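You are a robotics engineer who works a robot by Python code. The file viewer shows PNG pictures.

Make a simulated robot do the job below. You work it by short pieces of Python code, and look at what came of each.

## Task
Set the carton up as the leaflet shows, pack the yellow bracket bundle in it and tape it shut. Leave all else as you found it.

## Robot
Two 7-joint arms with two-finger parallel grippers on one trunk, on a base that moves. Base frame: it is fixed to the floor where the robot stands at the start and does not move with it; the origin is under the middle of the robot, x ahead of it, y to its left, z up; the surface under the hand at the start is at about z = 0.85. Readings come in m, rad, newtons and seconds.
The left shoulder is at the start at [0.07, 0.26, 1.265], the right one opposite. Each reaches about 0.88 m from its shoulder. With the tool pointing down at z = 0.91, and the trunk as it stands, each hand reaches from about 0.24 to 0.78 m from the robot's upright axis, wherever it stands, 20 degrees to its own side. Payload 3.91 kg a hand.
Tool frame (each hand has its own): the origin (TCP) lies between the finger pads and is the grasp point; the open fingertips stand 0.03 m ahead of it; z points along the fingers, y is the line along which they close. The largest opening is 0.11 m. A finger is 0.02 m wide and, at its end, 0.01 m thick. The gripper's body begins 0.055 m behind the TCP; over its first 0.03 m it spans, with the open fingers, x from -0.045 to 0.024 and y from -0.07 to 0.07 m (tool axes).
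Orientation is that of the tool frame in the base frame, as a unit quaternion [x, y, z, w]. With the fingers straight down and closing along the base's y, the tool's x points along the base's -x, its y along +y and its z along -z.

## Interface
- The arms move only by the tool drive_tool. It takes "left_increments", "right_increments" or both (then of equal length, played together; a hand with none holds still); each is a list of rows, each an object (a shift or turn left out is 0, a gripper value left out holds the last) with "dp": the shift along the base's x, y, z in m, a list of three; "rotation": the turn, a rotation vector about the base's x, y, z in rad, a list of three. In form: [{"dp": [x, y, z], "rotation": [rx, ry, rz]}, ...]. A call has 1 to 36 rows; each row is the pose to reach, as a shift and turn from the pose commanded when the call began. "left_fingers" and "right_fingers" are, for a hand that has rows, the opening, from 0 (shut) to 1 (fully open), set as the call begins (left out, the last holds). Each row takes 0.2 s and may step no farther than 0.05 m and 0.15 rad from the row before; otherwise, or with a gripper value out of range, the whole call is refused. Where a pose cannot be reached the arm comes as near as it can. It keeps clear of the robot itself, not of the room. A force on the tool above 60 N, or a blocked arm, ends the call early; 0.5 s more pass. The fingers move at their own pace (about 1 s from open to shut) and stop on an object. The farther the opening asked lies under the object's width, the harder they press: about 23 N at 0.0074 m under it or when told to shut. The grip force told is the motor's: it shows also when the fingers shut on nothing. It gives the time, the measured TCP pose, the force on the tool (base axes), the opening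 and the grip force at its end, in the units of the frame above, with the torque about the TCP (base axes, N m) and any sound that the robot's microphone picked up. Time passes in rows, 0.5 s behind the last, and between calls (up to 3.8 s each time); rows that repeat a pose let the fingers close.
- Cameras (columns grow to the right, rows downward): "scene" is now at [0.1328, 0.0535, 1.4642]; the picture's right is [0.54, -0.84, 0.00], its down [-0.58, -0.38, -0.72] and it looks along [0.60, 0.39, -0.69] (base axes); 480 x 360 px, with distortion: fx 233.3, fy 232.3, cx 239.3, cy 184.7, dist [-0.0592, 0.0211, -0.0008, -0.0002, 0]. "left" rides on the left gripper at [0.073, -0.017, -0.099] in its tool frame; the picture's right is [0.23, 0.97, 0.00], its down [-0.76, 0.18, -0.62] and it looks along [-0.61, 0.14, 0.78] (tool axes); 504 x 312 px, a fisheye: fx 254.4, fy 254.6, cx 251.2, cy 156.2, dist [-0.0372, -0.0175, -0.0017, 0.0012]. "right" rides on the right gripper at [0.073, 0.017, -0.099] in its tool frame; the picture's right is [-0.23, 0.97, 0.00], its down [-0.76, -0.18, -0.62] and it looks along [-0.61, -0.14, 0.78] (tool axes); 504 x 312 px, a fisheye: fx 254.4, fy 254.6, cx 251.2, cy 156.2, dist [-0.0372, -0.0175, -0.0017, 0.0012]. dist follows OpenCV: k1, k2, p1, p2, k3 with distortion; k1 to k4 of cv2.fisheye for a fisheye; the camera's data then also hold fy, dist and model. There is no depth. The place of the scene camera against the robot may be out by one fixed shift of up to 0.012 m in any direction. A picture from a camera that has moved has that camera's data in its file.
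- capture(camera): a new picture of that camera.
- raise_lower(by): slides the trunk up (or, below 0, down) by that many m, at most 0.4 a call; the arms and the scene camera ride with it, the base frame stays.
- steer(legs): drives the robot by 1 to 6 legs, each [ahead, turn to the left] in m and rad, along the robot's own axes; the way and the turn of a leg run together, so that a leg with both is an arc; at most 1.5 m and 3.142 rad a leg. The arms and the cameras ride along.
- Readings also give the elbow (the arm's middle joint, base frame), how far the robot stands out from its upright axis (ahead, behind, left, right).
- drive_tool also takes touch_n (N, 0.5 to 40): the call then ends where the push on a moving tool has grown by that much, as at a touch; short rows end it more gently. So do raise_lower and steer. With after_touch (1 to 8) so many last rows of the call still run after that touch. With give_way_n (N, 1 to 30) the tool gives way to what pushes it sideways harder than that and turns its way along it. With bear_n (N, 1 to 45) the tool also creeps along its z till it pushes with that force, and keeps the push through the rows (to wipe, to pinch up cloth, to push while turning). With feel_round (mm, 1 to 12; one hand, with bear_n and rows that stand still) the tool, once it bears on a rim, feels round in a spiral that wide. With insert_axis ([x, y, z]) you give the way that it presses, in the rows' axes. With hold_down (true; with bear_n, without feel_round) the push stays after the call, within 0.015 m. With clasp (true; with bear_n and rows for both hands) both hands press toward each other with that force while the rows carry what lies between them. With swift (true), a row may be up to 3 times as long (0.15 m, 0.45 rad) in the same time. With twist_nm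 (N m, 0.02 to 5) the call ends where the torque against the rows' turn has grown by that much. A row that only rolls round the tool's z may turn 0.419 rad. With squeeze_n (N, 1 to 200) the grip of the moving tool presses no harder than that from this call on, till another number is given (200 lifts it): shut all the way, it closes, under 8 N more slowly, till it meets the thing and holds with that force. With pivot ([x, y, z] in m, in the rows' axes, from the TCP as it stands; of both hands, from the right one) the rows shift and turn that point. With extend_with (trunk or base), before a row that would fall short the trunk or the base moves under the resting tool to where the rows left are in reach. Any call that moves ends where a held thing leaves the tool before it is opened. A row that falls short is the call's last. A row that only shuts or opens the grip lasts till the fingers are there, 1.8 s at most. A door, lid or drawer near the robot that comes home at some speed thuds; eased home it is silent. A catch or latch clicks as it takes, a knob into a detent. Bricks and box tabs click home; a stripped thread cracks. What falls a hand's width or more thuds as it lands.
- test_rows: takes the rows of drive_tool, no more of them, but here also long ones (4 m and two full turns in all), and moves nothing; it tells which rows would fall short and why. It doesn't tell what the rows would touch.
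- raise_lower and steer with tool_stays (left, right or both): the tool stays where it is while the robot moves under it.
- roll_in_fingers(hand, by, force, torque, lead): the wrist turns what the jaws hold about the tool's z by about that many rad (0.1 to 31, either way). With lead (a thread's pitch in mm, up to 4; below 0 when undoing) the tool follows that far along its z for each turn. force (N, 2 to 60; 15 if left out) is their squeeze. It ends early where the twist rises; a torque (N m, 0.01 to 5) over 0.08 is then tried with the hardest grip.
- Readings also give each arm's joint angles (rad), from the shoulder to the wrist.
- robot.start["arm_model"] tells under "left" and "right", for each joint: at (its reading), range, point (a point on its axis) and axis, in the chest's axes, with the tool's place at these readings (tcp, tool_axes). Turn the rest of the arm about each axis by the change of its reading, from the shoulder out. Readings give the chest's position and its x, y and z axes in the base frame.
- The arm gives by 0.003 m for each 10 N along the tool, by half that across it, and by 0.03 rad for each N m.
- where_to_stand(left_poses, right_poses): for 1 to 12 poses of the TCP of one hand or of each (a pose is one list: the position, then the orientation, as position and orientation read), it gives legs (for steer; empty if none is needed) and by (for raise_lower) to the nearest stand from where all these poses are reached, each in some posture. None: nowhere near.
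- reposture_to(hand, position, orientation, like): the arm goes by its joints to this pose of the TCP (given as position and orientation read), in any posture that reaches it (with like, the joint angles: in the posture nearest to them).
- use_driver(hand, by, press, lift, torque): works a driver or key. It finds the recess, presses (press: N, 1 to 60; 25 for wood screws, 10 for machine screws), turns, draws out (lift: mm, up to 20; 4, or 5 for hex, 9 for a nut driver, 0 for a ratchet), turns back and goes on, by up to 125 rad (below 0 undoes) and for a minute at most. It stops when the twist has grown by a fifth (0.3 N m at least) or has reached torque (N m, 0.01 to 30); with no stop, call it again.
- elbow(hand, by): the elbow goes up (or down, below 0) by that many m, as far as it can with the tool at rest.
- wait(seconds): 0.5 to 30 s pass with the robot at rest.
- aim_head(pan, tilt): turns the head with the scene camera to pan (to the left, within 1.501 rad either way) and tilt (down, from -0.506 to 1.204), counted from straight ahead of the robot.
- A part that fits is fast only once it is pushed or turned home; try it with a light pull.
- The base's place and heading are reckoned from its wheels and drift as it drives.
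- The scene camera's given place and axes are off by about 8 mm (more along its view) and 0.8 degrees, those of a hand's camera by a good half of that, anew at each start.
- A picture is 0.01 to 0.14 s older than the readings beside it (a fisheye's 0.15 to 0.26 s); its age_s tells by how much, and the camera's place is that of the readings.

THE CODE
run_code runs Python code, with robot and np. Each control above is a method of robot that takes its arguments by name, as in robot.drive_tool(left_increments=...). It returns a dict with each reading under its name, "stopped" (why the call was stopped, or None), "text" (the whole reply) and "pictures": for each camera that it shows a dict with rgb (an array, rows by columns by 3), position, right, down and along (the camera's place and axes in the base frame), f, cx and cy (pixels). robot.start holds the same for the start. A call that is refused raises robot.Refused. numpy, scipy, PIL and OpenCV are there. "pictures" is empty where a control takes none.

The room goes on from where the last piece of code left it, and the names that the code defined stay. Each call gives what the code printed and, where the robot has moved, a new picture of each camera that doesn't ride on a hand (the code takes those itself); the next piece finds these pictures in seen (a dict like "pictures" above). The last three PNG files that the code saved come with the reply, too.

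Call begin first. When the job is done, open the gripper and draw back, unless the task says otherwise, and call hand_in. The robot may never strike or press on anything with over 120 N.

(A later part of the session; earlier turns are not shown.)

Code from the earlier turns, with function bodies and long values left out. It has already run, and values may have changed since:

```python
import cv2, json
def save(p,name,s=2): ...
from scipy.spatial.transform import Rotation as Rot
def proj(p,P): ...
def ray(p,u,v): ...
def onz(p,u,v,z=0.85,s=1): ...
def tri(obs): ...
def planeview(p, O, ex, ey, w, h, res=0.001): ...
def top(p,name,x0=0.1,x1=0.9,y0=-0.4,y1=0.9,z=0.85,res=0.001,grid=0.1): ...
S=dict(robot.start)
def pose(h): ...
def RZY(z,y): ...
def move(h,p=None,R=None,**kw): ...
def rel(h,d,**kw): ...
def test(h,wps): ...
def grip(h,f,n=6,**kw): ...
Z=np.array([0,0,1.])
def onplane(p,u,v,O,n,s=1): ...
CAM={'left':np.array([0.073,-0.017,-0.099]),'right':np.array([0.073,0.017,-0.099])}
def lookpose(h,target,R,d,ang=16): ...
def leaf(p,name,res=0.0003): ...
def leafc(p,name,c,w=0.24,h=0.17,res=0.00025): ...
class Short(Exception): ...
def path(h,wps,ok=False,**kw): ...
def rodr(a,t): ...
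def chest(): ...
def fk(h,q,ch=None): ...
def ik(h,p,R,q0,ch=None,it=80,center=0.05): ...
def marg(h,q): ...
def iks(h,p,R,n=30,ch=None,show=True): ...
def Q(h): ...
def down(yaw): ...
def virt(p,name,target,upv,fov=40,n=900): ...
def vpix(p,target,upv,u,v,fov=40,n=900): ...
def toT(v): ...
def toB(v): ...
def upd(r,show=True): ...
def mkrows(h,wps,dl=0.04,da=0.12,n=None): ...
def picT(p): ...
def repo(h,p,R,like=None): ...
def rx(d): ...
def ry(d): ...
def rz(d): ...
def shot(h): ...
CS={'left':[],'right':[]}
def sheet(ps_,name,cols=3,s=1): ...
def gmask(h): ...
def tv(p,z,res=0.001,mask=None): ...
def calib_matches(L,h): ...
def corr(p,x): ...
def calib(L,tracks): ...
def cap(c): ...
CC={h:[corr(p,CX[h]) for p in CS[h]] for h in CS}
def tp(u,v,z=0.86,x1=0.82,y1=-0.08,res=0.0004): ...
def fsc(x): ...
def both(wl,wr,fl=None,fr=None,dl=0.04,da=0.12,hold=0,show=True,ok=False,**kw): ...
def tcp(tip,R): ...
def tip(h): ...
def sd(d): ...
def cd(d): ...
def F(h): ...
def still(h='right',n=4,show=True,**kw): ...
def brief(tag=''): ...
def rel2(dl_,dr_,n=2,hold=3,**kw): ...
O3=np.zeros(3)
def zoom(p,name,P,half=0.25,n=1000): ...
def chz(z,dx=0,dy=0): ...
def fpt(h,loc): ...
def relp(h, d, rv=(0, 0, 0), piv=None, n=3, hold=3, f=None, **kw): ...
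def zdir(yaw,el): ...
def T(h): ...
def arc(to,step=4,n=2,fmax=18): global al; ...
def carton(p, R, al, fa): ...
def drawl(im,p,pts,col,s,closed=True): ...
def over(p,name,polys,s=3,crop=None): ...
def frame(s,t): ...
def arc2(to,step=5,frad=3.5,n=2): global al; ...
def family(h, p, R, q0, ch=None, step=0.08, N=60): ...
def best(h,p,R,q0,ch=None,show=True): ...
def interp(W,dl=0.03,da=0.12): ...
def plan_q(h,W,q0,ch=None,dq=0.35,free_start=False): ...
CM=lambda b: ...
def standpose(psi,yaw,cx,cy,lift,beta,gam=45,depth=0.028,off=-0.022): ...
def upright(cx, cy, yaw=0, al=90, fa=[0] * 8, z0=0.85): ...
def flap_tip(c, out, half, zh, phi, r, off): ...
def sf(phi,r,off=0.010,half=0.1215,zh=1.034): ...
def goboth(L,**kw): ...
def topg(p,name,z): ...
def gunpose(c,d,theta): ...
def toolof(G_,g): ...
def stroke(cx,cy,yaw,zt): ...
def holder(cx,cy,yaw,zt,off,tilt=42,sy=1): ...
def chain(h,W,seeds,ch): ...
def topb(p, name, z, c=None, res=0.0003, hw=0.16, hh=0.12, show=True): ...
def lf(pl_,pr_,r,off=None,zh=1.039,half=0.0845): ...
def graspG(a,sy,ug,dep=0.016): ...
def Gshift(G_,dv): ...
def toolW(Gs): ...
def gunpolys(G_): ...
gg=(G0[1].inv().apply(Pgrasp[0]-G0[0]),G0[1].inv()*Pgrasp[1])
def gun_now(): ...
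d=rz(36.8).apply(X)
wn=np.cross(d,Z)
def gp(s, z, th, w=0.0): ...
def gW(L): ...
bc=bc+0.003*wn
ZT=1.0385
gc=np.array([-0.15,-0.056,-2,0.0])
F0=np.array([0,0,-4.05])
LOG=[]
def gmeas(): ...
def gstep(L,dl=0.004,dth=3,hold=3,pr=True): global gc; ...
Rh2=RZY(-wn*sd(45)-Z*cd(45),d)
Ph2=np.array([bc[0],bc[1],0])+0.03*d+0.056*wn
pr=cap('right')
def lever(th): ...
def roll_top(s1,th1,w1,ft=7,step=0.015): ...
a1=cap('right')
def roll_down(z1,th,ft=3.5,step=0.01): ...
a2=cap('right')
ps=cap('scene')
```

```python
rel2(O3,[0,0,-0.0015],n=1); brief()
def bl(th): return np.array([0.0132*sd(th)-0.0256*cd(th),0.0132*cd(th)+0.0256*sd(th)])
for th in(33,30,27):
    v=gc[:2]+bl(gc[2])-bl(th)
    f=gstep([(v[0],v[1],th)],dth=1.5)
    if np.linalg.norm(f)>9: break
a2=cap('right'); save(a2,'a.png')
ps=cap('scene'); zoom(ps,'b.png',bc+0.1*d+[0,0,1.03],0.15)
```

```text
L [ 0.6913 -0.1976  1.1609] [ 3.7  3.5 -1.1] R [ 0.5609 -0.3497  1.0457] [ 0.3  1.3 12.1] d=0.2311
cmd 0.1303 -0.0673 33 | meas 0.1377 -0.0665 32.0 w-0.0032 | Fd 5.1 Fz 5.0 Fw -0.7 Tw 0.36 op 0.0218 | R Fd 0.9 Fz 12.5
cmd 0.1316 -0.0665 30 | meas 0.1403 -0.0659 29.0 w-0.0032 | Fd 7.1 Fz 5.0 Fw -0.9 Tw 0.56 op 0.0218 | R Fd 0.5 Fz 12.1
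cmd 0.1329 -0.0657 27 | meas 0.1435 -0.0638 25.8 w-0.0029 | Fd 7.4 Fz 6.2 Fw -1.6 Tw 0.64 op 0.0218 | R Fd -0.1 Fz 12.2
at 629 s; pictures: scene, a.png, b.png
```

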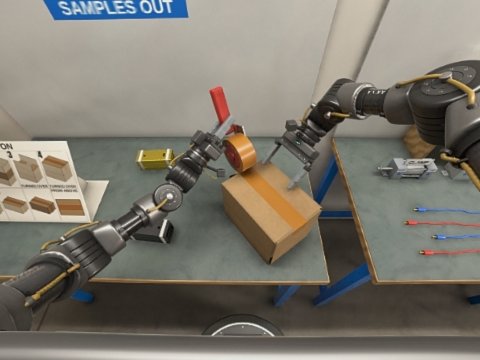

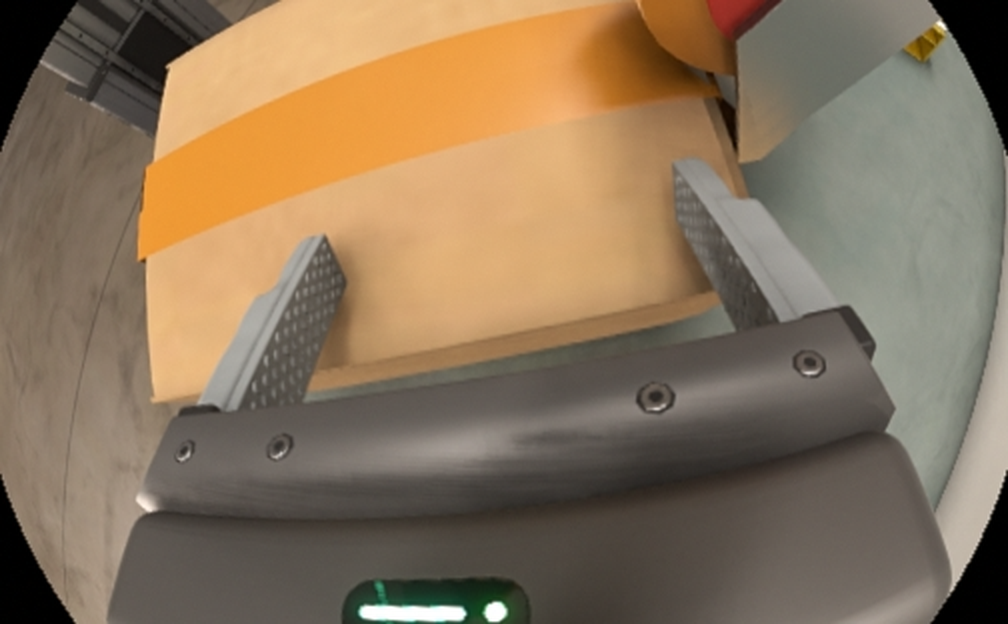

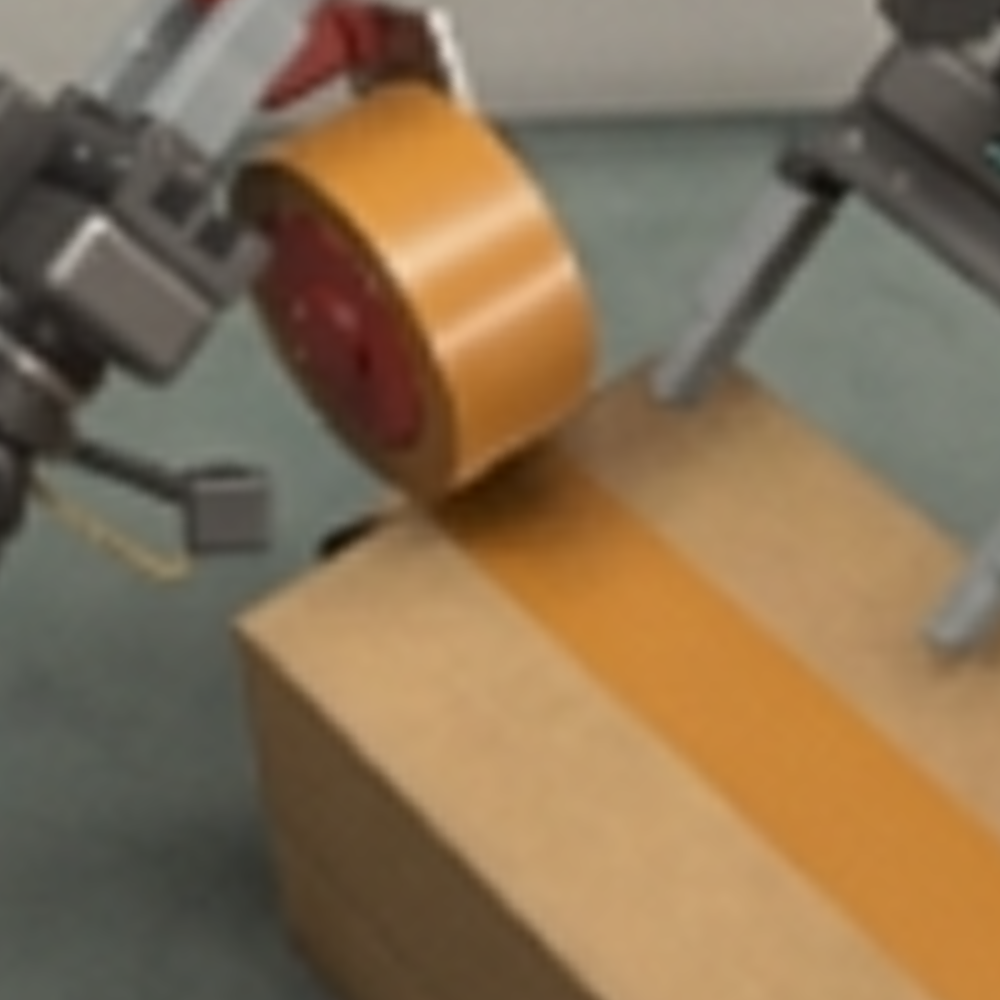

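```python
f=gstep([(gc[0]+0.006,gc[1],35)],dth=2)
f=gstep([(gc[0]+0.002,gc[1],42)],dth=2)
rel2(O3,[0,0,0.015],n=3); gstep([gc])
Cw=np.array([bc[0],bc[1],ZT-0.04])+0.125*d
Rv=RZY(-wn*sd(65)-Z*cd(65),d)
Pv=lookpose('right',Cw,Rv,0.25,22)+0.015*d; print(Pv)
best('right',Pv,Rv,Q('right'))
test('right',[(tcp(Ph2+0.07*wn+[0,0,1.08],Rh2),Rh2),(Pv,Rv)])
```

```text
cmd 0.1389 -0.0657 35 | meas 0.1428 -0.0658 34.6 w-0.0031 | Fd -0.0 Fz 0.2 Fw -0.2 Tw 0.22 op 0.0218 | R Fd 0.2 Fz 11.6
cmd 0.1409 -0.0657 42 | meas 0.1438 -0.0650 41.8 w-0.0019 | Fd -0.4 Fz -0.5 Fw 0.2 Tw 0.27 op 0.0218 | R Fd -0.0 Fz 13.1
cmd 0.1409 -0.0657 42 | meas 0.1449 -0.0667 41.8 w-0.0017 | Fd -0.2 Fz -0.8 Fw -0.1 Tw 0.31 op 0.0218 | R Fd -0.1 Fz -0.6
[ 0.6896 -0.3421  1.0554]
  none
right hand would fall short: row 2, 3 (row 2: the arm is stretched; short by 0.024 m and 0.07 rad; no clear posture reaches the last pose from here; it does with the base 0.1 m ahead and 0.0 to the left and the trunk moved by -0.15; with extend_with the robot looks for a place from which the rows are in reach)
at 635 s; pictures: scene
```

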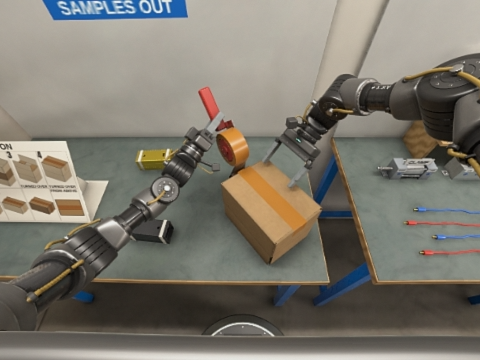

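```python
def camat(h,p,R):
    c=dict(CC[h][0]); p0,R0=CS[h][0]['tool']; Rr=R*R0.inv()
    c['position']=p+Rr.apply(c['position']-p0)
    for k in('right','down','along'): c[k]=Rr.apply(c[k])
    return c
HP=np.array([[x,y,z] for x in(-0.05,0.025) for y in(-0.07,0.07) for z in(-0.055,-0.1)]+[[0,y,z] for y in(-0.065,0.065) for z in(0.03,-0.02)]+[[0.095,y,z] for y in(-0.035,0.035) for z in(-0.08,-0.12)]+[[x,y,z] for x,y in((.05,0),(-.05,0),(0,.05),(0,-.05)) for z in(-0.15,-0.2,-0.25)])
def findview(h,target,campos,clear,n=400,spread=0.03,seed=0):
    rs=np.random.RandomState(seed); p0,R0=pose(h); mk=cv2.erode(gmask(h),np.ones((41,41))); out=[]
    for i in range(n*15):
        R=Rot.from_rotvec(rs.normal(size=3)*0.7)*R0; cp=np.array(campos)+rs.normal(size=3)*spread; p=cp-R.apply(CAM[h])
        uv=proj(camat(h,p,R),np.array(target))
        if not(25<uv[0]<480 and 30<uv[1]<300) or not mk[int(uv[1]),int(uv[0])]: continue
        if not clear(p+R.apply(HP)): continue
        q,e,pts=ik(h,p,R,Q(h),it=30)
        if e<0.002 and marg(h,q)>0.12: out.append((np.linalg.norm(cp-campos)*10+(R*R0.inv()).magnitude()*0.3-marg(h,q),p,R,q))
        if len(out)>25: break
    out.sort(key=lambda o:o[0]); return out
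def clr(P):
    v=P-np.array([bc[0],bc[1],0]); return bool(np.all(P[:,2]>0.9) and np.all((v@wn>0.115)|((P[:,2]>ZT+0.03)&(v@wn>0.06))))
o=findview('right',Cw,Cw+0.06*d+0.16*wn+0.09*Z,clr); print(len(o))
for c_,p,R,q in o[:3]: print(c_,p,R.apply([0,0,1]),np.round(q,2),(camat('right',p,R)['position']-Cw)@np.array([d,wn,Z]).T)
```

```text
0
at 635 s; pictures: none, as the robot has not moved
```

```python
rel('right',0.05*wn+[0,0,0.03],show=False)
upd(robot.raise_lower(by=-0.13,tool_stays='both')); print(gmeas(),Q('left'),Q('right'))
def clr(P):
    v=P-np.array([bc[0],bc[1],0]); return bool(np.all(P[:,2]>0.9) and np.all((v@wn>0.115)|((P[:,2]>ZT+0.025)&(v@wn>0.055))))
o=findview('right',Cw,Cw+0.05*d+0.14*wn+0.14*Z,clr); print(len(o))
for c_,p,R,q in o[:3]: print(c_,p,R.apply([0,0,1]),np.round(q,2),(camat('right',p,R)['position']-Cw)@np.array([d,wn,Z]).T)
```

```text
t=638.1 stop=None
 l p=[ 0.6936 -0.1646  1.1412] F=[ 0.   0.  -4.6] T=[ 0.18 -0.16  0.01] op=0.0218 gf=23.0
 r p=[ 0.6021 -0.4081  1.1056] F=[-0.1 -0.4 -0.6] T=[-0.03  0.01 -0.01] op=0.1047 gf=0.1
[ 0.1444 -0.0665 41.7645 -0.0016] [ 0.672  0.384 -0.813  1.573  0.188 -0.002  1.475] [ 1.84   0.288 -2.292  1.035 -0.731  1.302 -2.655]
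6
0.45306864714008055 [ 0.6583 -0.3555  1.0652] [-0.342   0.6885 -0.6395] [ 1.64  0.17 -2.28  0.7  -0.35  1.37 -1.54] [0.0358 0.18   0.1657]
0.4843873597399503 [ 0.7466 -0.3635  1.0337] [ 0.0606  0.7017 -0.7099] [ 1.55  0.15 -2.22  0.53 -0.28  1.05 -1.93] [0.0461 0.2003 0.1617]
0.602702088741909 [ 0.7514 -0.2969  1.102 ] [ 0.1165  0.989  -0.0914] [ 1.32  0.16 -1.71  0.44  0.2   1.13 -2.14] [0.0118 0.1836 0.1892]
at 638 s; pictures: scene
```

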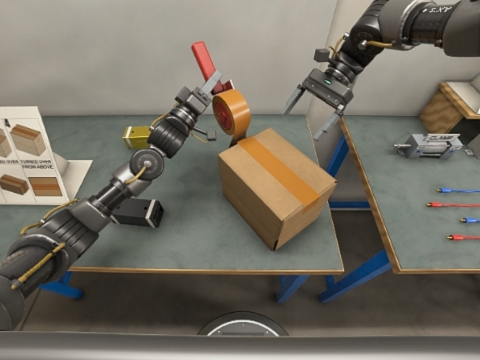

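```python
import inspect
print(o[0]); print(o[1]); print(Cw,bc,d,wn,gc)
print(pose('right'), pose('left'))
```

```text
(np.float64(0.45306864714008055), array([ 0.6583, -0.3555,  1.0652]), Rotation.from_matrix(array([[ 0.3711,  0.8633, -0.342 ],
                            [ 0.7242, -0.0385,  0.6885],
                            [ 0.5812, -0.5032, -0.6395]])), array([ 1.6427,  0.1729, -2.2755,  0.7037, -0.3506,  1.3705, -1.5363]))
(np.float64(0.4843873597399503), array([ 0.7466, -0.3635,  1.0337]), Rotation.from_matrix(array([[-0.0184,  0.998 ,  0.0606],
                            [ 0.7119, -0.0295,  0.7017],
                            [ 0.7021,  0.0561, -0.7099]])), array([ 1.5544,  0.1451, -2.2212,  0.5298, -0.2769,  1.0453, -1.9338]))
[ 0.6019 -0.2475  0.9985] [ 0.5018 -0.3224  0.    ] [0.8007 0.599  0.    ] [ 0.599  -0.8007  0.    ] [ 0.1409 -0.0657 42.     -0.002 ]
(array([ 0.6021, -0.4081,  1.1056]), Rotation.from_matrix(array([[-0.4221,  0.8018, -0.423 ],
                            [ 0.5681,  0.5976,  0.5657],
                            [ 0.7064, -0.0015, -0.7078]]))) (array([ 0.6936, -0.1646,  1.1412]), Rotation.from_matrix(array([[-0.2049,  0.5956,  0.7767],
                            [-0.7141,  0.4517, -0.5348],
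                            [-0.6693, -0.6643,  0.3328]])))
at 638 s; pictures: none, as the robot has not moved
```

```python
_,pv,Rv,qv=o[1]
p0,R0=pose('right')
W1=[(np.array([0.70,-0.41,1.10]),interp(p0,R0,pv,Rv,0.5)[1] if False else R0),(pv,Rv)]
test('right',W1)
path('right',W1,f=0.95)
pr=cap('right'); save(pr,'a.png'); virt(pr,'b.png',Cw,Z,fov=50); print(pr['position'])
```

```text
right hand would fall short: row 1, 2, 3 (row 1: the arm is stretched; short by 0.022 m and 0.0 rad; another posture of the arm reaches the last pose; with extend_with the robot looks for a place from which the rows are in reach)
t=640.0 stop=None
 l p=[ 0.6939 -0.1641  1.1412] F=[-0.2  0.6 -3.6] T=[ 0.2  -0.21 -0.01] op=0.0218 gf=23.3
 r p=[ 0.6768 -0.4082  1.102 ] F=[ 0.4 -0.4 -0.5] T=[ 0.02 -0.01  0.  ] op=0.1047 gf=0.0
  > right hand out of reach, approached as far as the arm can: row 3 (row 3: the arm is stretched; short by 0.022 m and 0.0 rad)
Traceback (most recent call last):
  File "code107", line 5, in <module>
    path('right',W1,f=0.95)
    ~~~~^^^^^^^^^^^^^^^^^^^
  File "code9", line 6, in path
    if not ok and ('out of reach' in r['text'] or (r['stopped'] and 'touch_n' not in kw)): raise Short(r['stopped'])
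                                                                                           ^^^^^^^^^^^^^^^^^^^^^^^^^
Short: None
at 640 s; pictures: scene
```

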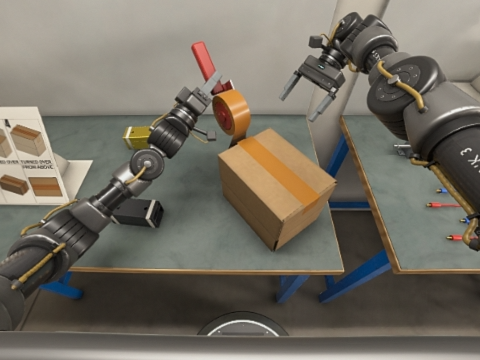

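```python
r=test('right',[(pv,Rv)])
if 'fall short' not in r['text']:
    path('right',[(pv,Rv)],f=0.95)
    pr=cap('right'); save(pr,'a.png'); virt(pr,'b.png',Cw,Z,fov=50); print(pr['position'])
```

```text
every row is in reach
t=641.6 stop=None
 l p=[ 0.6936 -0.1643  1.1406] F=[-0.6 -0.2 -3.6] T=[ 0.17 -0.18 -0.01] op=0.0218 gf=23.5
 r p=[ 0.748  -0.3633  1.0347] F=[-0.1  0.2 -0.7] T=[-0.01  0.02  0.02] op=0.1047 gf=0.0
[ 0.7611 -0.3817  1.1589]
at 642 s; pictures: scene, a.png, b.png
```

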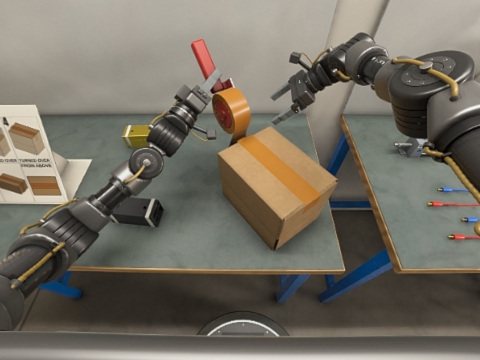

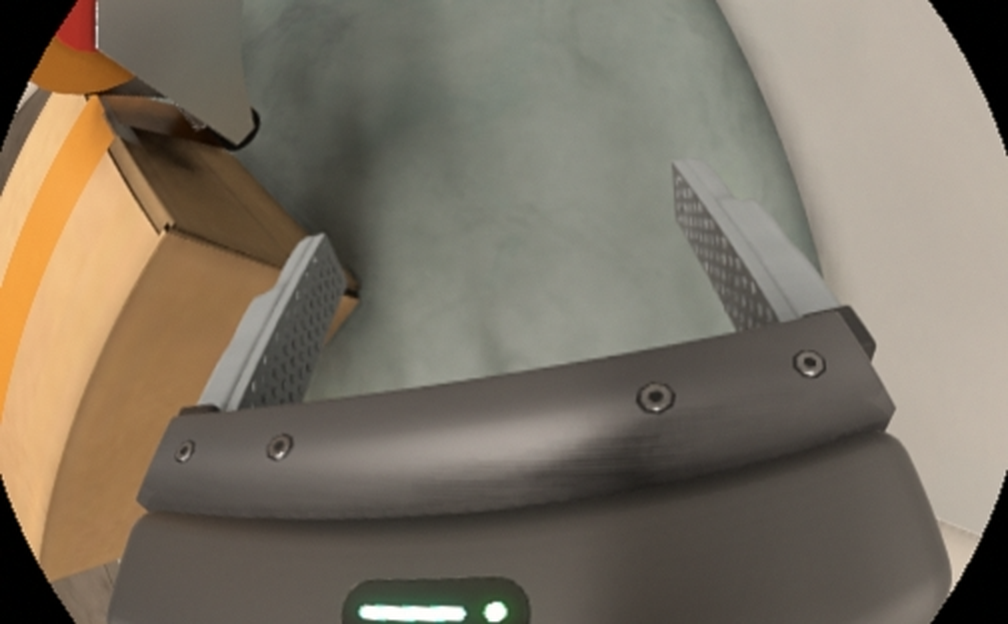

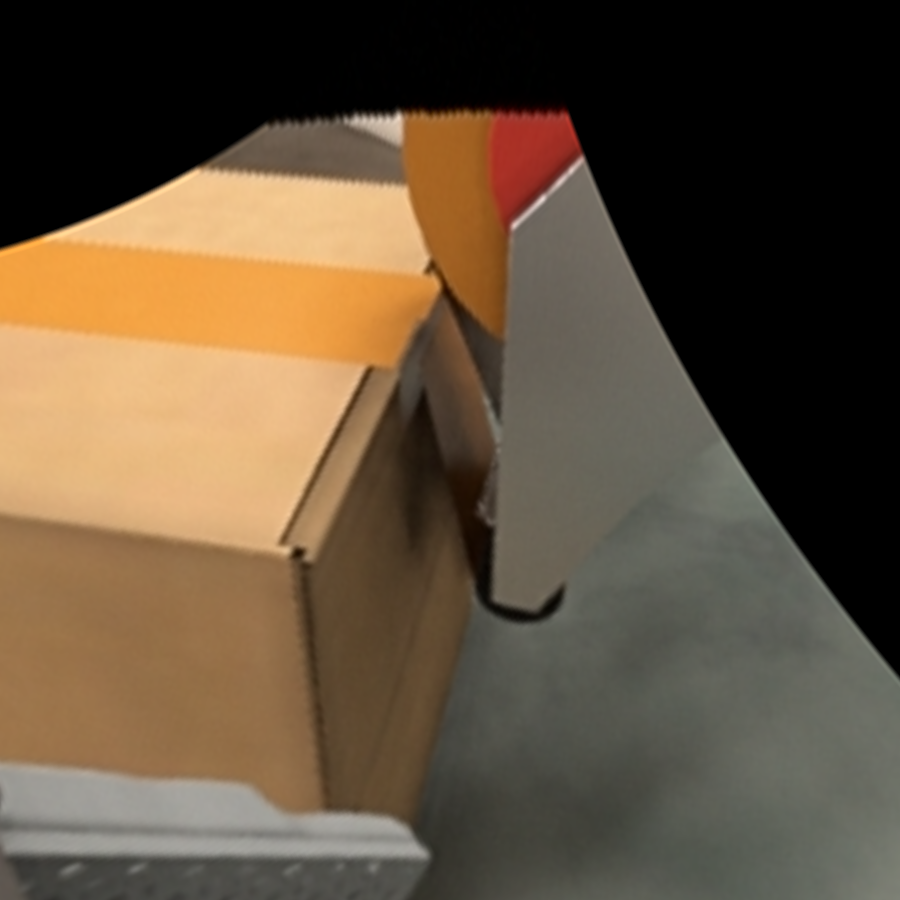

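```python
def clear2(P):
    L=(P-np.array([bc[0],bc[1],0])); s_=L@d; w_=L@wn
    inbox=(np.abs(s_)<0.122+0.02)&(np.abs(w_)<0.0855+0.02)&(P[:,2]<ZT+0.02)
    ingun=(s_>0.1)&(s_<0.33)&(w_<0.055)
    return not inbox.any() and not ingun.any() and P[:,2].min()>0.88 and P[:,0].max()<0.92
tg=np.array([bc[0],bc[1],ZT-0.04])+0.13*d
for cp in [tg+0.17*wn+0.03*d+0.02*Z, tg+0.2*wn+0.06*d+0.0*Z]:
    oo=findview('right',tg,cp,clear2,n=500,spread=0.02)
    for c_,p_,R_,q_ in oo[:4]:
        cam=p_+R_.apply(CAM['right']); print(round(c_,2),p_,R_.as_matrix()[:,2],'cam',(cam-tg)@d,(cam-tg)@wn,(cam-tg)[2],proj(camat('right',p_,R_),tg),q_)
    OO=oo if 'OO' not in globals() else OO+oo
```

```text
0.61 [ 0.7314 -0.3312  0.9502] [ 0.2675  0.9599 -0.0834] cam -0.015844124821103107 0.21265226662399592 0.033256548126743724 [57.2623 90.2281] [ 1.0759  0.1282 -1.5415  0.289   0.0701  1.1176 -2.0217]
at 642 s; pictures: none, as the robot has not moved
```

```python
rs=np.random.RandomState(1); q0=Q('right'); mk=cv2.erode(gmask('right'),np.ones((31,31))); out=[]
import time; t0=time.time()
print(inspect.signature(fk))
x=fk('right',q0); print(type(x),len(x))
while time.time()-t0<25:
    q=q0+rs.normal(size=7)*np.array([.3,.15,.4,.25,.5,.35,.6])
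    if marg('right',q)<0.1: continue
    x=fk('right',q); p_,R_=x[0],x[1]
    cam=p_+R_.apply(CAM['right']); L=cam-tg
    if L@d<0.03 or L[2]>0.1 or np.linalg.norm(L)>0.24: continue
    uv=proj(camat('right',p_,R_),tg)
    if not(60<uv[0]<440 and 50<uv[1]<300) or not mk[int(uv[1]),int(uv[0])]: continue
    if not clear2(p_+R_.apply(HP)): continue
    out.append((np.linalg.norm(L)+L[2]-0.5*(L@d),p_,R_,q,L,uv))
out.sort(key=lambda o:o[0]); print(len(out))
for c_,p_,R_,q_,L,uv in out[:6]: print(round(c_,3),p_,R_.as_matrix()[:,2],'cam %.3f %.3f %.3f'%(L@d,L@wn,L[2]),uv,q_)
```

```text
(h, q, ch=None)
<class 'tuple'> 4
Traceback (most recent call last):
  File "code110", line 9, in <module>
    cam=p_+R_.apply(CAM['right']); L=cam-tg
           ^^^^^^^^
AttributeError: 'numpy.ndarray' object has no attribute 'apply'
at 642 s; pictures: none, as the robot has not moved
```

```python
print(x[0],x[1]); print(pose('right'))
def fkR(h,q):
    x=fk(h,q); return x[0],Rot.from_matrix(x[1])
t0=time.time(); out=[]
while time.time()-t0<25:
    q=q0+rs.normal(size=7)*np.array([.3,.15,.4,.25,.5,.35,.6])
    if marg('right',q)<0.1: continue
    p_,R_=fkR('right',q)
    cam=p_+R_.apply(CAM['right']); L=cam-tg
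    if L@d<0.03 or L[2]>0.1 or np.linalg.norm(L)>0.24: continue
    uv=proj(camat('right',p_,R_),tg)
    if not(60<uv[0]<440 and 50<uv[1]<300) or not mk[int(uv[1]),int(uv[0])]: continue
    if not clear2(p_+R_.apply(HP)): continue
    out.append((np.linalg.norm(L)+L[2]-0.5*(L@d),p_,R_,q,L,uv))
out.sort(key=lambda o:o[0]); print(len(out)); print(fkR('right',q0)[0])
for c_,p_,R_,q_,L,uv in out[:6]: print(round(c_,3),p_,R_.as_matrix()[:,2],'cam %.3f %.3f %.3f'%(L@d,L@wn,L[2]),uv,q_)
```

```text
[ 0.8826 -0.4305  1.5832] [[-0.218   0.2643  0.9395]
 [ 0.2501 -0.9154  0.3155]
 [ 0.9434  0.3038  0.1334]]
(array([ 0.748 , -0.3633,  1.0347]), Rotation.from_matrix(array([[-0.0114,  0.9982,  0.0591],
                            [ 0.7157, -0.0331,  0.6976],
                            [ 0.6983,  0.0502, -0.7141]])))
3
[ 0.7473 -0.3635  1.0338]
0.258 [ 0.689  -0.3207  1.0025] [-0.1415  0.8595 -0.4912] cam 0.046 0.224 0.048 [210.0517 158.6816] [ 1.409   0.1216 -1.9385  0.4533 -0.5248  1.2311 -0.9044]
0.267 [ 0.7329 -0.3236  0.9704] [ 0.0393  0.6808 -0.7314] cam 0.076 0.193 0.082 [ 74.3023 162.0436] [ 1.4419  0.0296 -2.2147  0.3946 -0.3244  1.0291 -1.4164]
0.299 [ 0.7317 -0.3481  0.9771] [ 0.0383  0.7278 -0.6847] cam 0.053 0.210 0.091 [ 71.9836 117.8346] [ 1.4603  0.134  -2.2492  0.521  -0.1212  1.0215 -1.414 ]
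at 642 s; pictures: none, as the robot has not moved
```

```python
def pathclear(h,p1,R1,cl,n=12):
    p0,R0=pose(h); rv=(R1*R0.inv()).as_rotvec()
    return [cl(p0+(p1-p0)*t+(Rot.from_rotvec(rv*t)*R0).apply(HP)) for t in np.linspace(0,1,n)]
_,p_,R_,q_,_,_=out[0]
pc=pathclear('right',p_,R_,clear2); print(pc); r=test('right',[(p_,R_)])
if all(pc) and 'fall short' not in r['text']:
    path('right',[(p_,R_)],dl=0.015,da=0.08)
    pr=cap('right'); save(pr,'a.png'); virt(pr,'b.png',tg,Z,fov=40); print(pr['position'])
```

```text
[np.True_, np.True_, False, False, False, np.True_, np.True_, np.True_, np.True_, np.True_, np.True_, np.True_]
every row is in reach
at 642 s; pictures: scene
```

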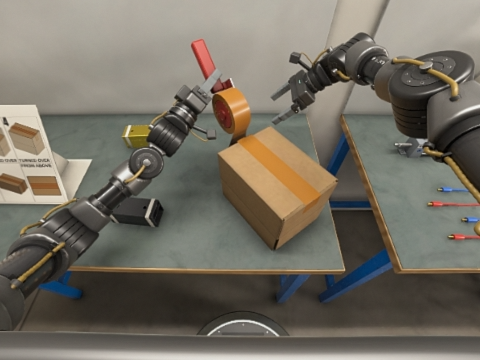

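```python
p0,R0=pose('right'); rv=(R_*R0.inv()).as_rotvec()
Rm=Rot.from_rotvec(rv*0.4)*R0; pm=p0+(p_-p0)*0.4+0.02*wn+0.005*d
def seg(pa,Ra,pb,Rb,cl,n=8):
    rv=(Rb*Ra.inv()).as_rotvec()
    return [bool(cl(pa+(pb-pa)*t+(Rot.from_rotvec(rv*t)*Ra).apply(HP))) for t in np.linspace(0,1,n)]
print(seg(p0,R0,pm,Rm,clear2),seg(pm,Rm,p_,R_,clear2))
r=test('right',[(pm,Rm),(p_,R_)])
if 'fall short' not in r['text']:
    grip('right',0.5)
    path('right',[(pm,Rm),(p_,R_)],dl=0.015,da=0.08)
    pr=cap('right'); save(pr,'a.png'); virt(pr,'b.png',tg,Z,fov=40); print(pr['position'])
```

```text
[True, True, True, True, True, True, True, True] [True, True, True, True, True, True, True, True]
right hand would fall short: row 2, 3 (row 2: the arm is stretched; short by 0.004 m and 0.14 rad; another posture of the arm reaches the last pose; with extend_with the robot looks for a place from which the rows are in reach)
at 642 s; pictures: scene
```

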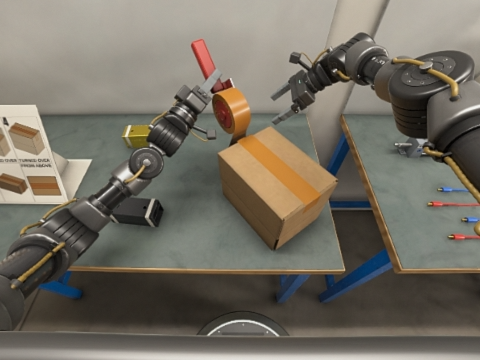

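```python
pm=p0+(p_-p0)*0.4+0.012*wn-0.012*d
print(seg(p0,R0,pm,Rm,clear2),seg(pm,Rm,p_,R_,clear2))
r=test('right',[(pm,Rm),(p_,R_)])
if 'fall short' not in r['text']:
    grip('right',0.4)
    path('right',[(pm,Rm),(p_,R_)],dl=0.015,da=0.08)
    pr=cap('right'); save(pr,'a.png'); virt(pr,'b.png',tg,Z,fov=40); print(pr['position'])
```

```text
[True, True, True, True, True, False, False, False] [False, False, False, True, True, True, True, True]
every row is in reach
t=643.6 stop=None
 l p=[ 0.6933 -0.1646  1.1407] F=[-0.2 -0.1 -4.4] T=[ 0.19 -0.18  0.  ] op=0.0218 gf=23.0
 r p=[ 0.7477 -0.3632  1.0346] F=[ 0.2 -0.1 -1.1] T=[-0.   -0.01 -0.02] op=0.0441 gf=0.2
t=647.7 stop=None
 l p=[ 0.6932 -0.1645  1.1406] F=[ 0.4  0.  -3.8] T=[ 0.18 -0.19  0.02] op=0.0218 gf=22.9
 r p=[ 0.6876 -0.3209  1.0017] F=[ 0.  -0.2 -0.2] T=[-0.   -0.01  0.  ] op=0.0441 gf=0.1
[ 0.7789 -0.3987  1.0439]
at 648 s; pictures: scene, a.png, b.png
```

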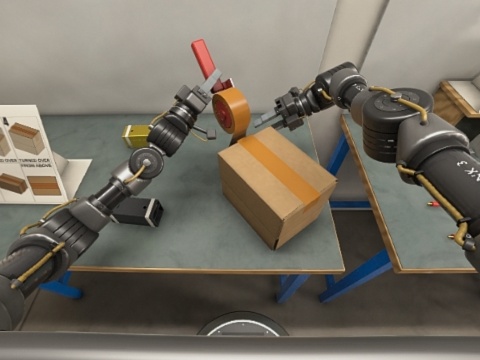

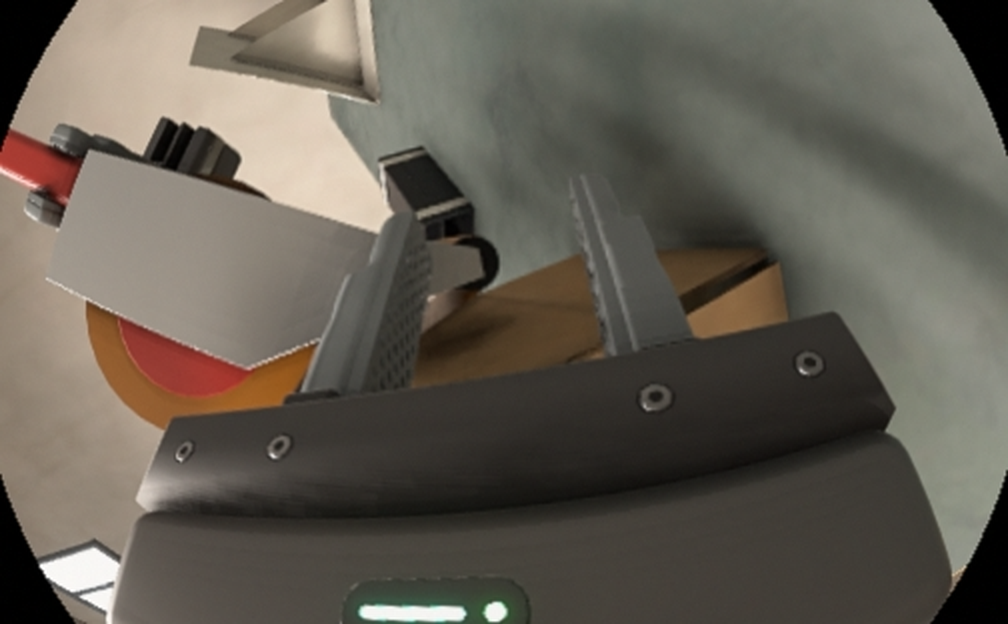

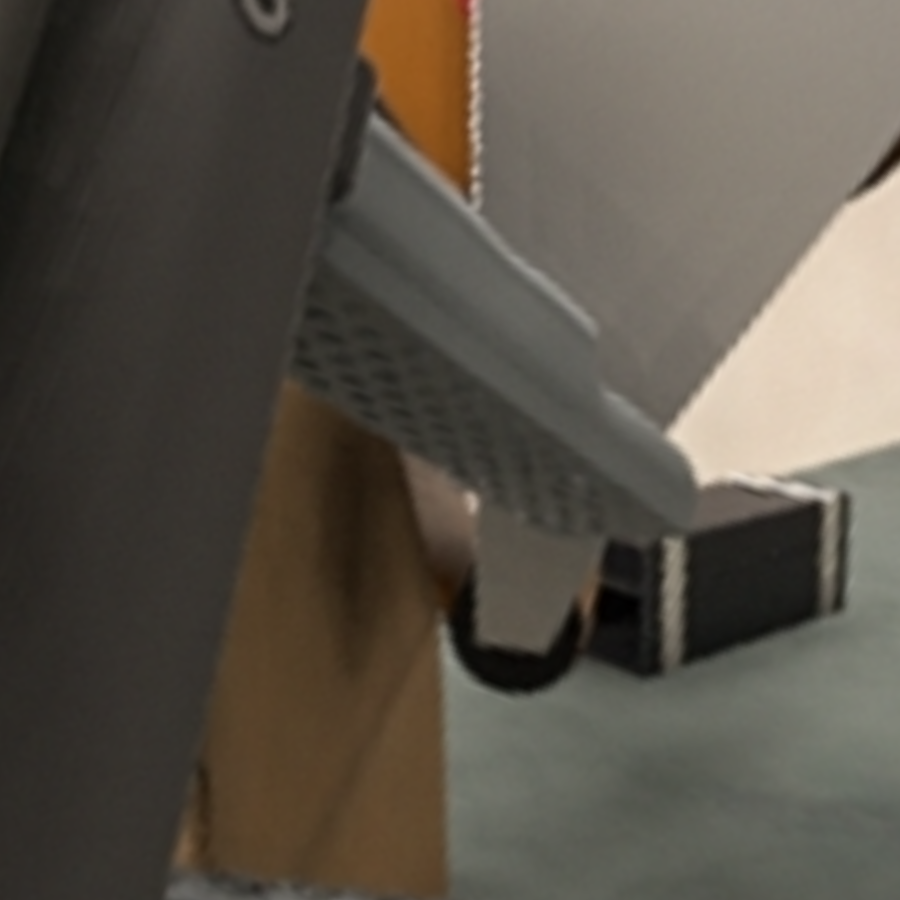

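```python
for g,m,f in LOG: print('cmd %.4f %.4f %3.0f | meas %.4f %.4f %5.1f | Fd %5.1f Fz %5.1f Fw %5.1f'%(*g[:3],*m[:3],f@d,f[2],f@wn))
grip('right',1.0)
pr=cap('right'); save(pr,'a.png'); virt(pr,'b.png',tg,Z,fov=40)
```

```text
cmd -0.1500 -0.0560  -2 | meas -0.1480 -0.0572  -2.1 | Fd  -0.2 Fz  -0.2 Fw  -0.9
cmd -0.1400 -0.0560  -2 | meas -0.1384 -0.0570  -2.1 | Fd   0.7 Fz  -0.6 Fw  -0.3
cmd -0.1385 -0.0560  -2 | meas -0.1372 -0.0564  -2.1 | Fd  -0.2 Fz   0.4 Fw   0.7
cmd -0.1370 -0.0560  -2 | meas -0.1352 -0.0558  -2.1 | Fd   0.2 Fz  -0.3 Fw  -0.2
cmd -0.1355 -0.0560  -2 | meas -0.1348 -0.0570  -1.9 | Fd  -0.4 Fz  -0.1 Fw  -0.7
cmd -0.1340 -0.0560  -2 | meas -0.1343 -0.0567  -1.6 | Fd  -1.8 Fz   0.1 Fw  -0.1
cmd -0.1325 -0.0560  -2 | meas -0.1337 -0.0562  -1.3 | Fd  -1.4 Fz  -1.0 Fw  -0.9
cmd -0.1310 -0.0560  -2 | meas -0.1326 -0.0564  -1.1 | Fd  -2.9 Fz   0.2 Fw   1.0
cmd -0.1295 -0.0560  -2 | meas -0.1327 -0.0564  -0.9 | Fd  -4.0 Fz   0.1 Fw  -1.1
cmd -0.1295 -0.0500  -2 | meas -0.1322 -0.0510  -0.9 | Fd  -3.9 Fz  -1.4 Fw   0.4
cmd -0.1295 -0.0400  -2 | meas -0.1324 -0.0410  -1.0 | Fd  -3.3 Fz  -0.4 Fw  -0.2
cmd -0.1295 -0.0280  -2 | meas -0.1331 -0.0298  -0.9 | Fd  -3.8 Fz  -0.4 Fw  -0.3
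cmd -0.1295 -0.0150  -2 | meas -0.1321 -0.0146  -1.1 | Fd  -2.8 Fz   0.1 Fw  -0.7
cmd -0.1295 -0.0040  -2 | meas -0.1321 -0.0038  -1.1 | Fd  -3.0 Fz  -0.1 Fw   0.6
cmd -0.1285 0.0020  -1 | meas -0.1284 0.0030  -1.0 | Fd  -2.9 Fz   3.6 Fw  -0.0
cmd -0.1260 0.0070   0 | meas -0.1242 0.0075  -0.1 | Fd  -0.5 Fz   0.7 Fw   0.1
cmd -0.1220 0.0105   0 | meas -0.1196 0.0113  -0.2 | Fd  -0.2 Fz   1.2 Fw  -0.5
cmd -0.1160 0.0115   0 | meas -0.1133 0.0111  -0.3 | Fd   0.1 Fz  -0.7 Fw   0.3
cmd -0.1100 0.0115   1 | meas -0.1075 0.0111   0.7 | Fd   0.2 Fz   0.1 Fw  -0.7
cmd -0.1100 0.0105   1 | meas -0.1071 0.0112   0.7 | Fd  -0.3 Fz   0.9 Fw   0.4
cmd -0.1100 0.0095   1 | meas -0.1073 0.0123   0.6 | Fd  -0.8 Fz   4.7 Fw  -0.2
cmd -0.1100 0.0085   1 | meas -0.1072 0.0123   0.5 | Fd  -1.1 Fz   7.9 Fw   0.4
cmd -0.0950 0.0085   2 | meas -0.0917 0.0113   1.6 | Fd   0.1 Fz   6.5 Fw   1.0
cmd -0.0950 0.0078   2 | meas -0.0921 0.0112   1.7 | Fd  -0.0 Fz   8.5 Fw  -0.7
cmd -0.0950 0.0078   2 | meas -0.0923 0.0107   1.7 | Fd  -0.2 Fz  10.2 Fw  -1.0
cmd -0.0950 0.0078   2 | meas -0.0912 0.0091   1.4 | Fd   0.6 Fz   8.2 Fw   0.5
cmd -0.0800 0.0081   5 | meas -0.0775 0.0085   4.8 | Fd  -1.7 Fz   9.2 Fw   0.3
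cmd -0.0650 0.0086   8 | meas -0.0636 0.0115   8.2 | Fd  -0.5 Fz   8.8 Fw   1.0
cmd -0.0500 0.0089  11 | meas -0.0477 0.0109  11.4 | Fd   0.2 Fz   7.2 Fw  -0.0
cmd -0.0350 0.0089  15 | meas -0.0319 0.0114  14.7 | Fd  -0.8 Fz   6.8 Fw   0.2
cmd -0.0200 0.0088  18 | meas -0.0188 0.0108  17.9 | Fd  -0.6 Fz   5.5 Fw  -0.1
cmd -0.0050 0.0083  21 | meas -0.0044 0.0099  21.2 | Fd   0.2 Fz   8.2 Fw  -1.1
cmd 0.0100 0.0084  24 | meas 0.0106 0.0104  24.2 | Fd   0.1 Fz   6.2 Fw  -0.5
cmd 0.0240 0.0080  27 | meas 0.0239 0.0102  28.0 | Fd  -1.3 Fz   6.8 Fw   1.0
cmd 0.0380 0.0076  31 | meas 0.0371 0.0104  31.5 | Fd  -1.3 Fz   7.2 Fw   0.3
cmd 0.0520 0.0074  34 | meas 0.0511 0.0093  35.2 | Fd  -1.1 Fz   7.9 Fw  -0.5
cmd 0.0660 0.0073  38 | meas 0.0672 0.0097  38.2 | Fd  -1.2 Fz   6.8 Fw  -0.5
cmd 0.0800 0.0068  41 | meas 0.0803 0.0099  41.8 | Fd  -0.1 Fz   5.6 Fw  -1.0
cmd 0.0940 0.0058  45 | meas 0.0936 0.0083  45.4 | Fd  -1.3 Fz   5.8 Fw   1.3
cmd 0.1080 0.0048  48 | meas 0.1066 0.0085  49.2 | Fd  -0.8 Fz   7.3 Fw   0.1
cmd 0.1170 0.0055  51 | meas 0.1171 0.0080  52.0 | Fd   0.0 Fz   5.3 Fw  -0.1
cmd 0.1230 0.0045  53 | meas 0.1229 0.0083  54.1 | Fd   1.3 Fz   6.8 Fw   0.7
cmd 0.1280 0.0010  55 | meas 0.1332 0.0014  54.7 | Fd   3.9 Fz   6.0 Fw  -0.4
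cmd 0.1305 -0.0040  55 | meas 0.1349 -0.0061  54.0 | Fd   2.8 Fz  -0.6 Fw   0.4
cmd 0.1310 -0.0100  55 | meas 0.1354 -0.0121  54.3 | Fd   1.8 Fz  -0.3 Fw  -0.1
cmd 0.1300 -0.0200  55 | meas 0.1348 -0.0232  54.0 | Fd   3.2 Fz   0.2 Fw   0.3
cmd 0.1298 -0.0300  55 | meas 0.1364 -0.0329  54.0 | Fd   3.0 Fz  -0.5 Fw   0.0
cmd 0.1295 -0.0400  55 | meas 0.1366 -0.0424  54.0 | Fd   3.1 Fz  -0.1 Fw   0.2
cmd 0.1293 -0.0500  55 | meas 0.1356 -0.0526  54.0 | Fd   2.4 Fz   0.2 Fw   0.2
cmd 0.1286 -0.0600  55 | meas 0.1363 -0.0618  53.7 | Fd   4.2 Fz   0.5 Fw  -0.7
cmd 0.1290 -0.0680  55 | meas 0.1349 -0.0704  53.9 | Fd   3.0 Fz   0.6 Fw  -0.5
cmd 0.1290 -0.0680  50 | meas 0.1342 -0.0706  48.9 | Fd   2.8 Fz  -0.7 Fw   0.6
cmd 0.1290 -0.0680  46 | meas 0.1361 -0.0706  44.9 | Fd   2.7 Fz   0.4 Fw  -0.3
cmd 0.1290 -0.0680  43 | meas 0.1362 -0.0695  42.0 | Fd   5.0 Fz   1.4 Fw   0.1
cmd 0.1290 -0.0680  40 | meas 0.1367 -0.0683  39.2 | Fd   5.5 Fz   3.2 Fw   0.0
cmd 0.1290 -0.0680  38 | meas 0.1366 -0.0682  37.2 | Fd   4.2 Fz   2.8 Fw  -0.5
cmd 0.1290 -0.0680  36 | meas 0.1347 -0.0684  35.3 | Fd   5.4 Fz   3.2 Fw  -0.7
cmd 0.1303 -0.0673  33 | meas 0.1377 -0.0665  32.0 | Fd   5.1 Fz   5.0 Fw  -0.7
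cmd 0.1316 -0.0665  30 | meas 0.1403 -0.0659  29.0 | Fd   7.1 Fz   5.0 Fw  -0.9
cmd 0.1329 -0.0657  27 | meas 0.1435 -0.0638  25.8 | Fd   7.4 Fz   6.2 Fw  -1.6
cmd 0.1389 -0.0657  35 | meas 0.1428 -0.0658  34.6 | Fd  -0.0 Fz   0.2 Fw  -0.2
cmd 0.1409 -0.0657  42 | meas 0.1438 -0.0650  41.8 | Fd  -0.4 Fz  -0.5 Fw   0.2
cmd 0.1409 -0.0657  42 | meas 0.1449 -0.0667  41.8 | Fd  -0.2 Fz  -0.8 Fw  -0.1
t=649.7 stop=None
 l p=[ 0.6933 -0.1646  1.1407] F=[ 0.1 -0.2 -4.5] T=[ 0.18 -0.19 -0.01] op=0.0218 gf=22.8
 r p=[ 0.6889 -0.3212  1.0006] F=[-0.1  0.4  0.8] T=[-0.    0.02  0.04] op=0.1098 gf=0.0
at 650 s; pictures: scene, a.png, b.png
```

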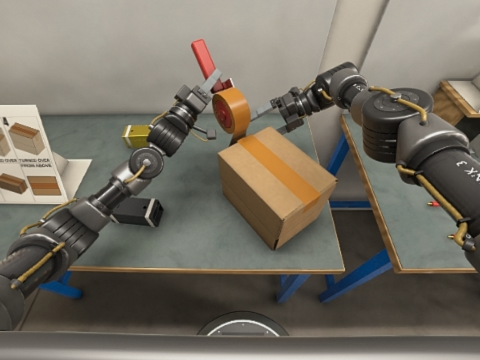

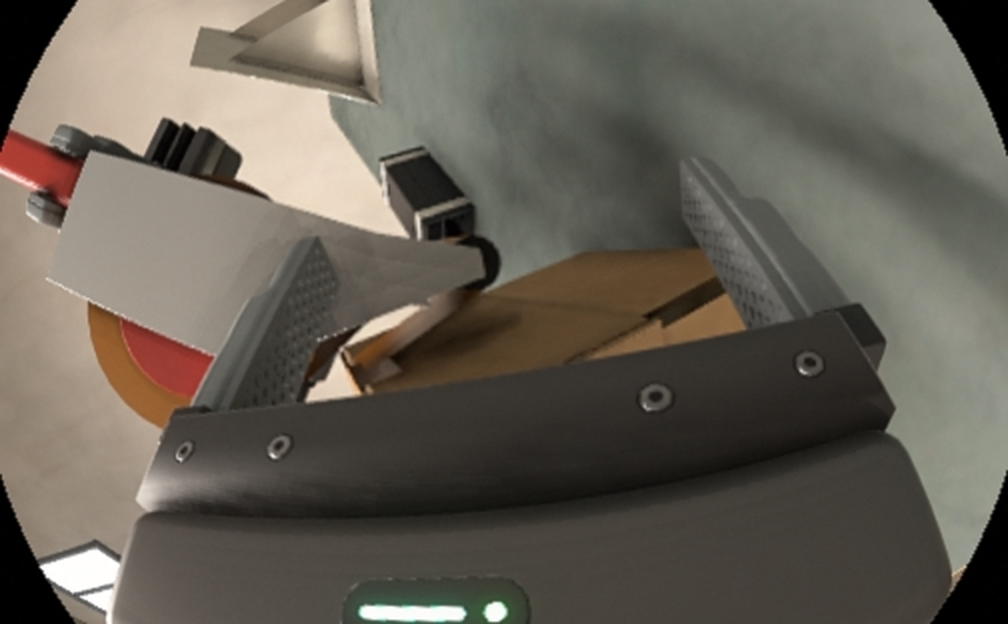

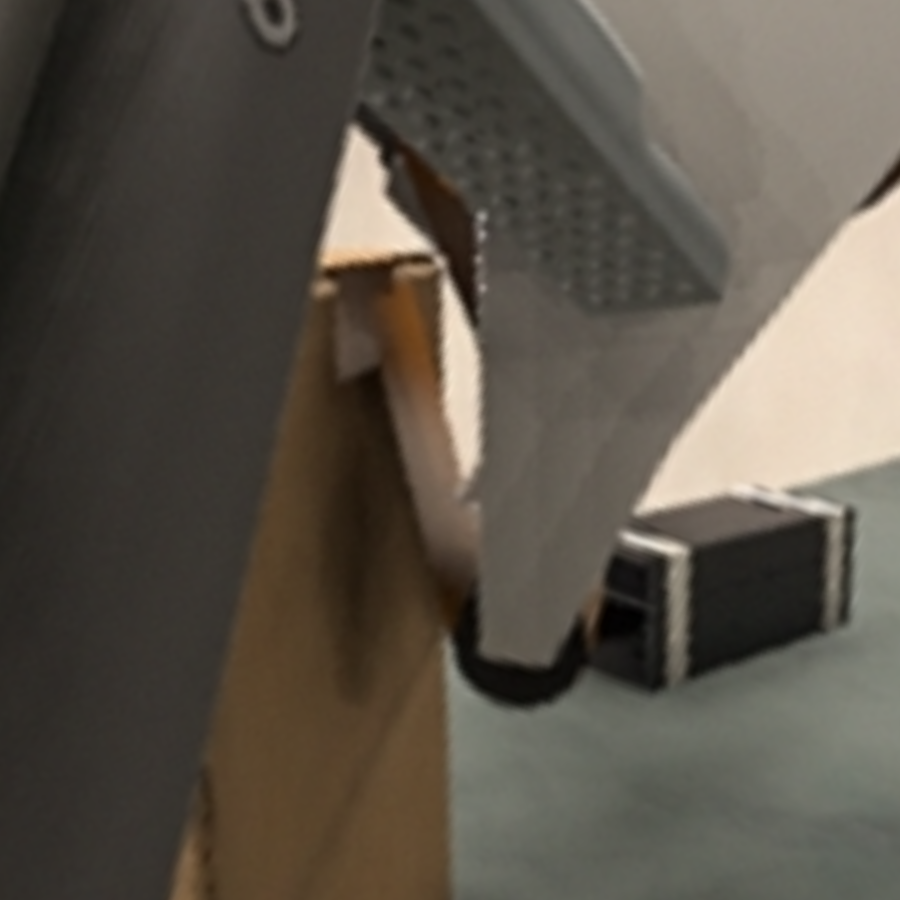

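```python
over(pr,'a.png',gunpolys(gun_now()),s=5,crop=(20,50,290,230))
print(Q('left'), S['chest'] if 'chest' in S else [k for k in S])
for th in (70,85,100,115):
    W2=[toolof(gp(0.15,-0.03,55,-0.002),gg),toolof(gp(0.15,-0.015,th,-0.002),gg),toolof(gp(0.135,-0.01,th,-0.002),gg),toolof(gp(0.135,-0.06,th,-0.002),gg)]
    print(th,end=' '); test('left',W2)
    p_,R_=W2[-1]; P=p_+R_.apply(HP); print('  tcp',p_,'low',P[np.argmin(P[:,2])],'xmax',P[:,0].max())
```

```text
[ 0.675  0.382 -0.805  1.581  0.178 -0.012  1.473] ['stopped', 'text', 'time', 'left_position', 'left_orientation', 'left_contact_force', 'left_ft_torque', 'left_opening', 'left_gripper_force', 'left_joint angles', 'left_elbow', 'right_position', 'right_orientation', 'right_contact_force', 'right_ft_torque', 'right_opening', 'right_gripper_force', 'right_joint angles', 'right_elbow', 'trunk travel left (down, up)', 'robot x, y, heading', 'stands out', 'chest position', 'chest axes', 'head pan, tilt', 'pictures', 'arm_model', "left joints allow a turn about the tool's z of", 'right hand out of reach, approached as far as the arm can', "right joints allow a turn about the tool's z of", 'left_mean force', 'right_mean force', 'left hand out of reach, approached as far as the arm can', 'stopped in row 8 (left hand)', 'stopped in row 11 (right hand)', 'stopped in row 6 (right hand)', 'stopped in row 9 (left hand)', 'stopped in row 10 (left hand)', 'stopped in row 7 (right hand)', 'heard']
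70 every row is in reach
  tcp [ 0.74   -0.1292  1.0784] low [ 0.6617 -0.0899  0.9898] xmax 0.7839692015594265
85 every row is in reach
  tcp [ 0.756  -0.1172  1.0306] low [ 0.6604 -0.0909  0.9551] xmax 0.7873414163210776
100 every row is in reach
  tcp [ 0.7616 -0.113   0.9793] low [ 0.7247 -0.0509  0.9072] xmax 0.7972859168387622
115 every row is in reach
  tcp [ 0.7563 -0.1169  0.9279] low [ 0.7043 -0.0662  0.8562] xmax 0.8041491110681743
at 650 s; pictures: scene, a.png
```

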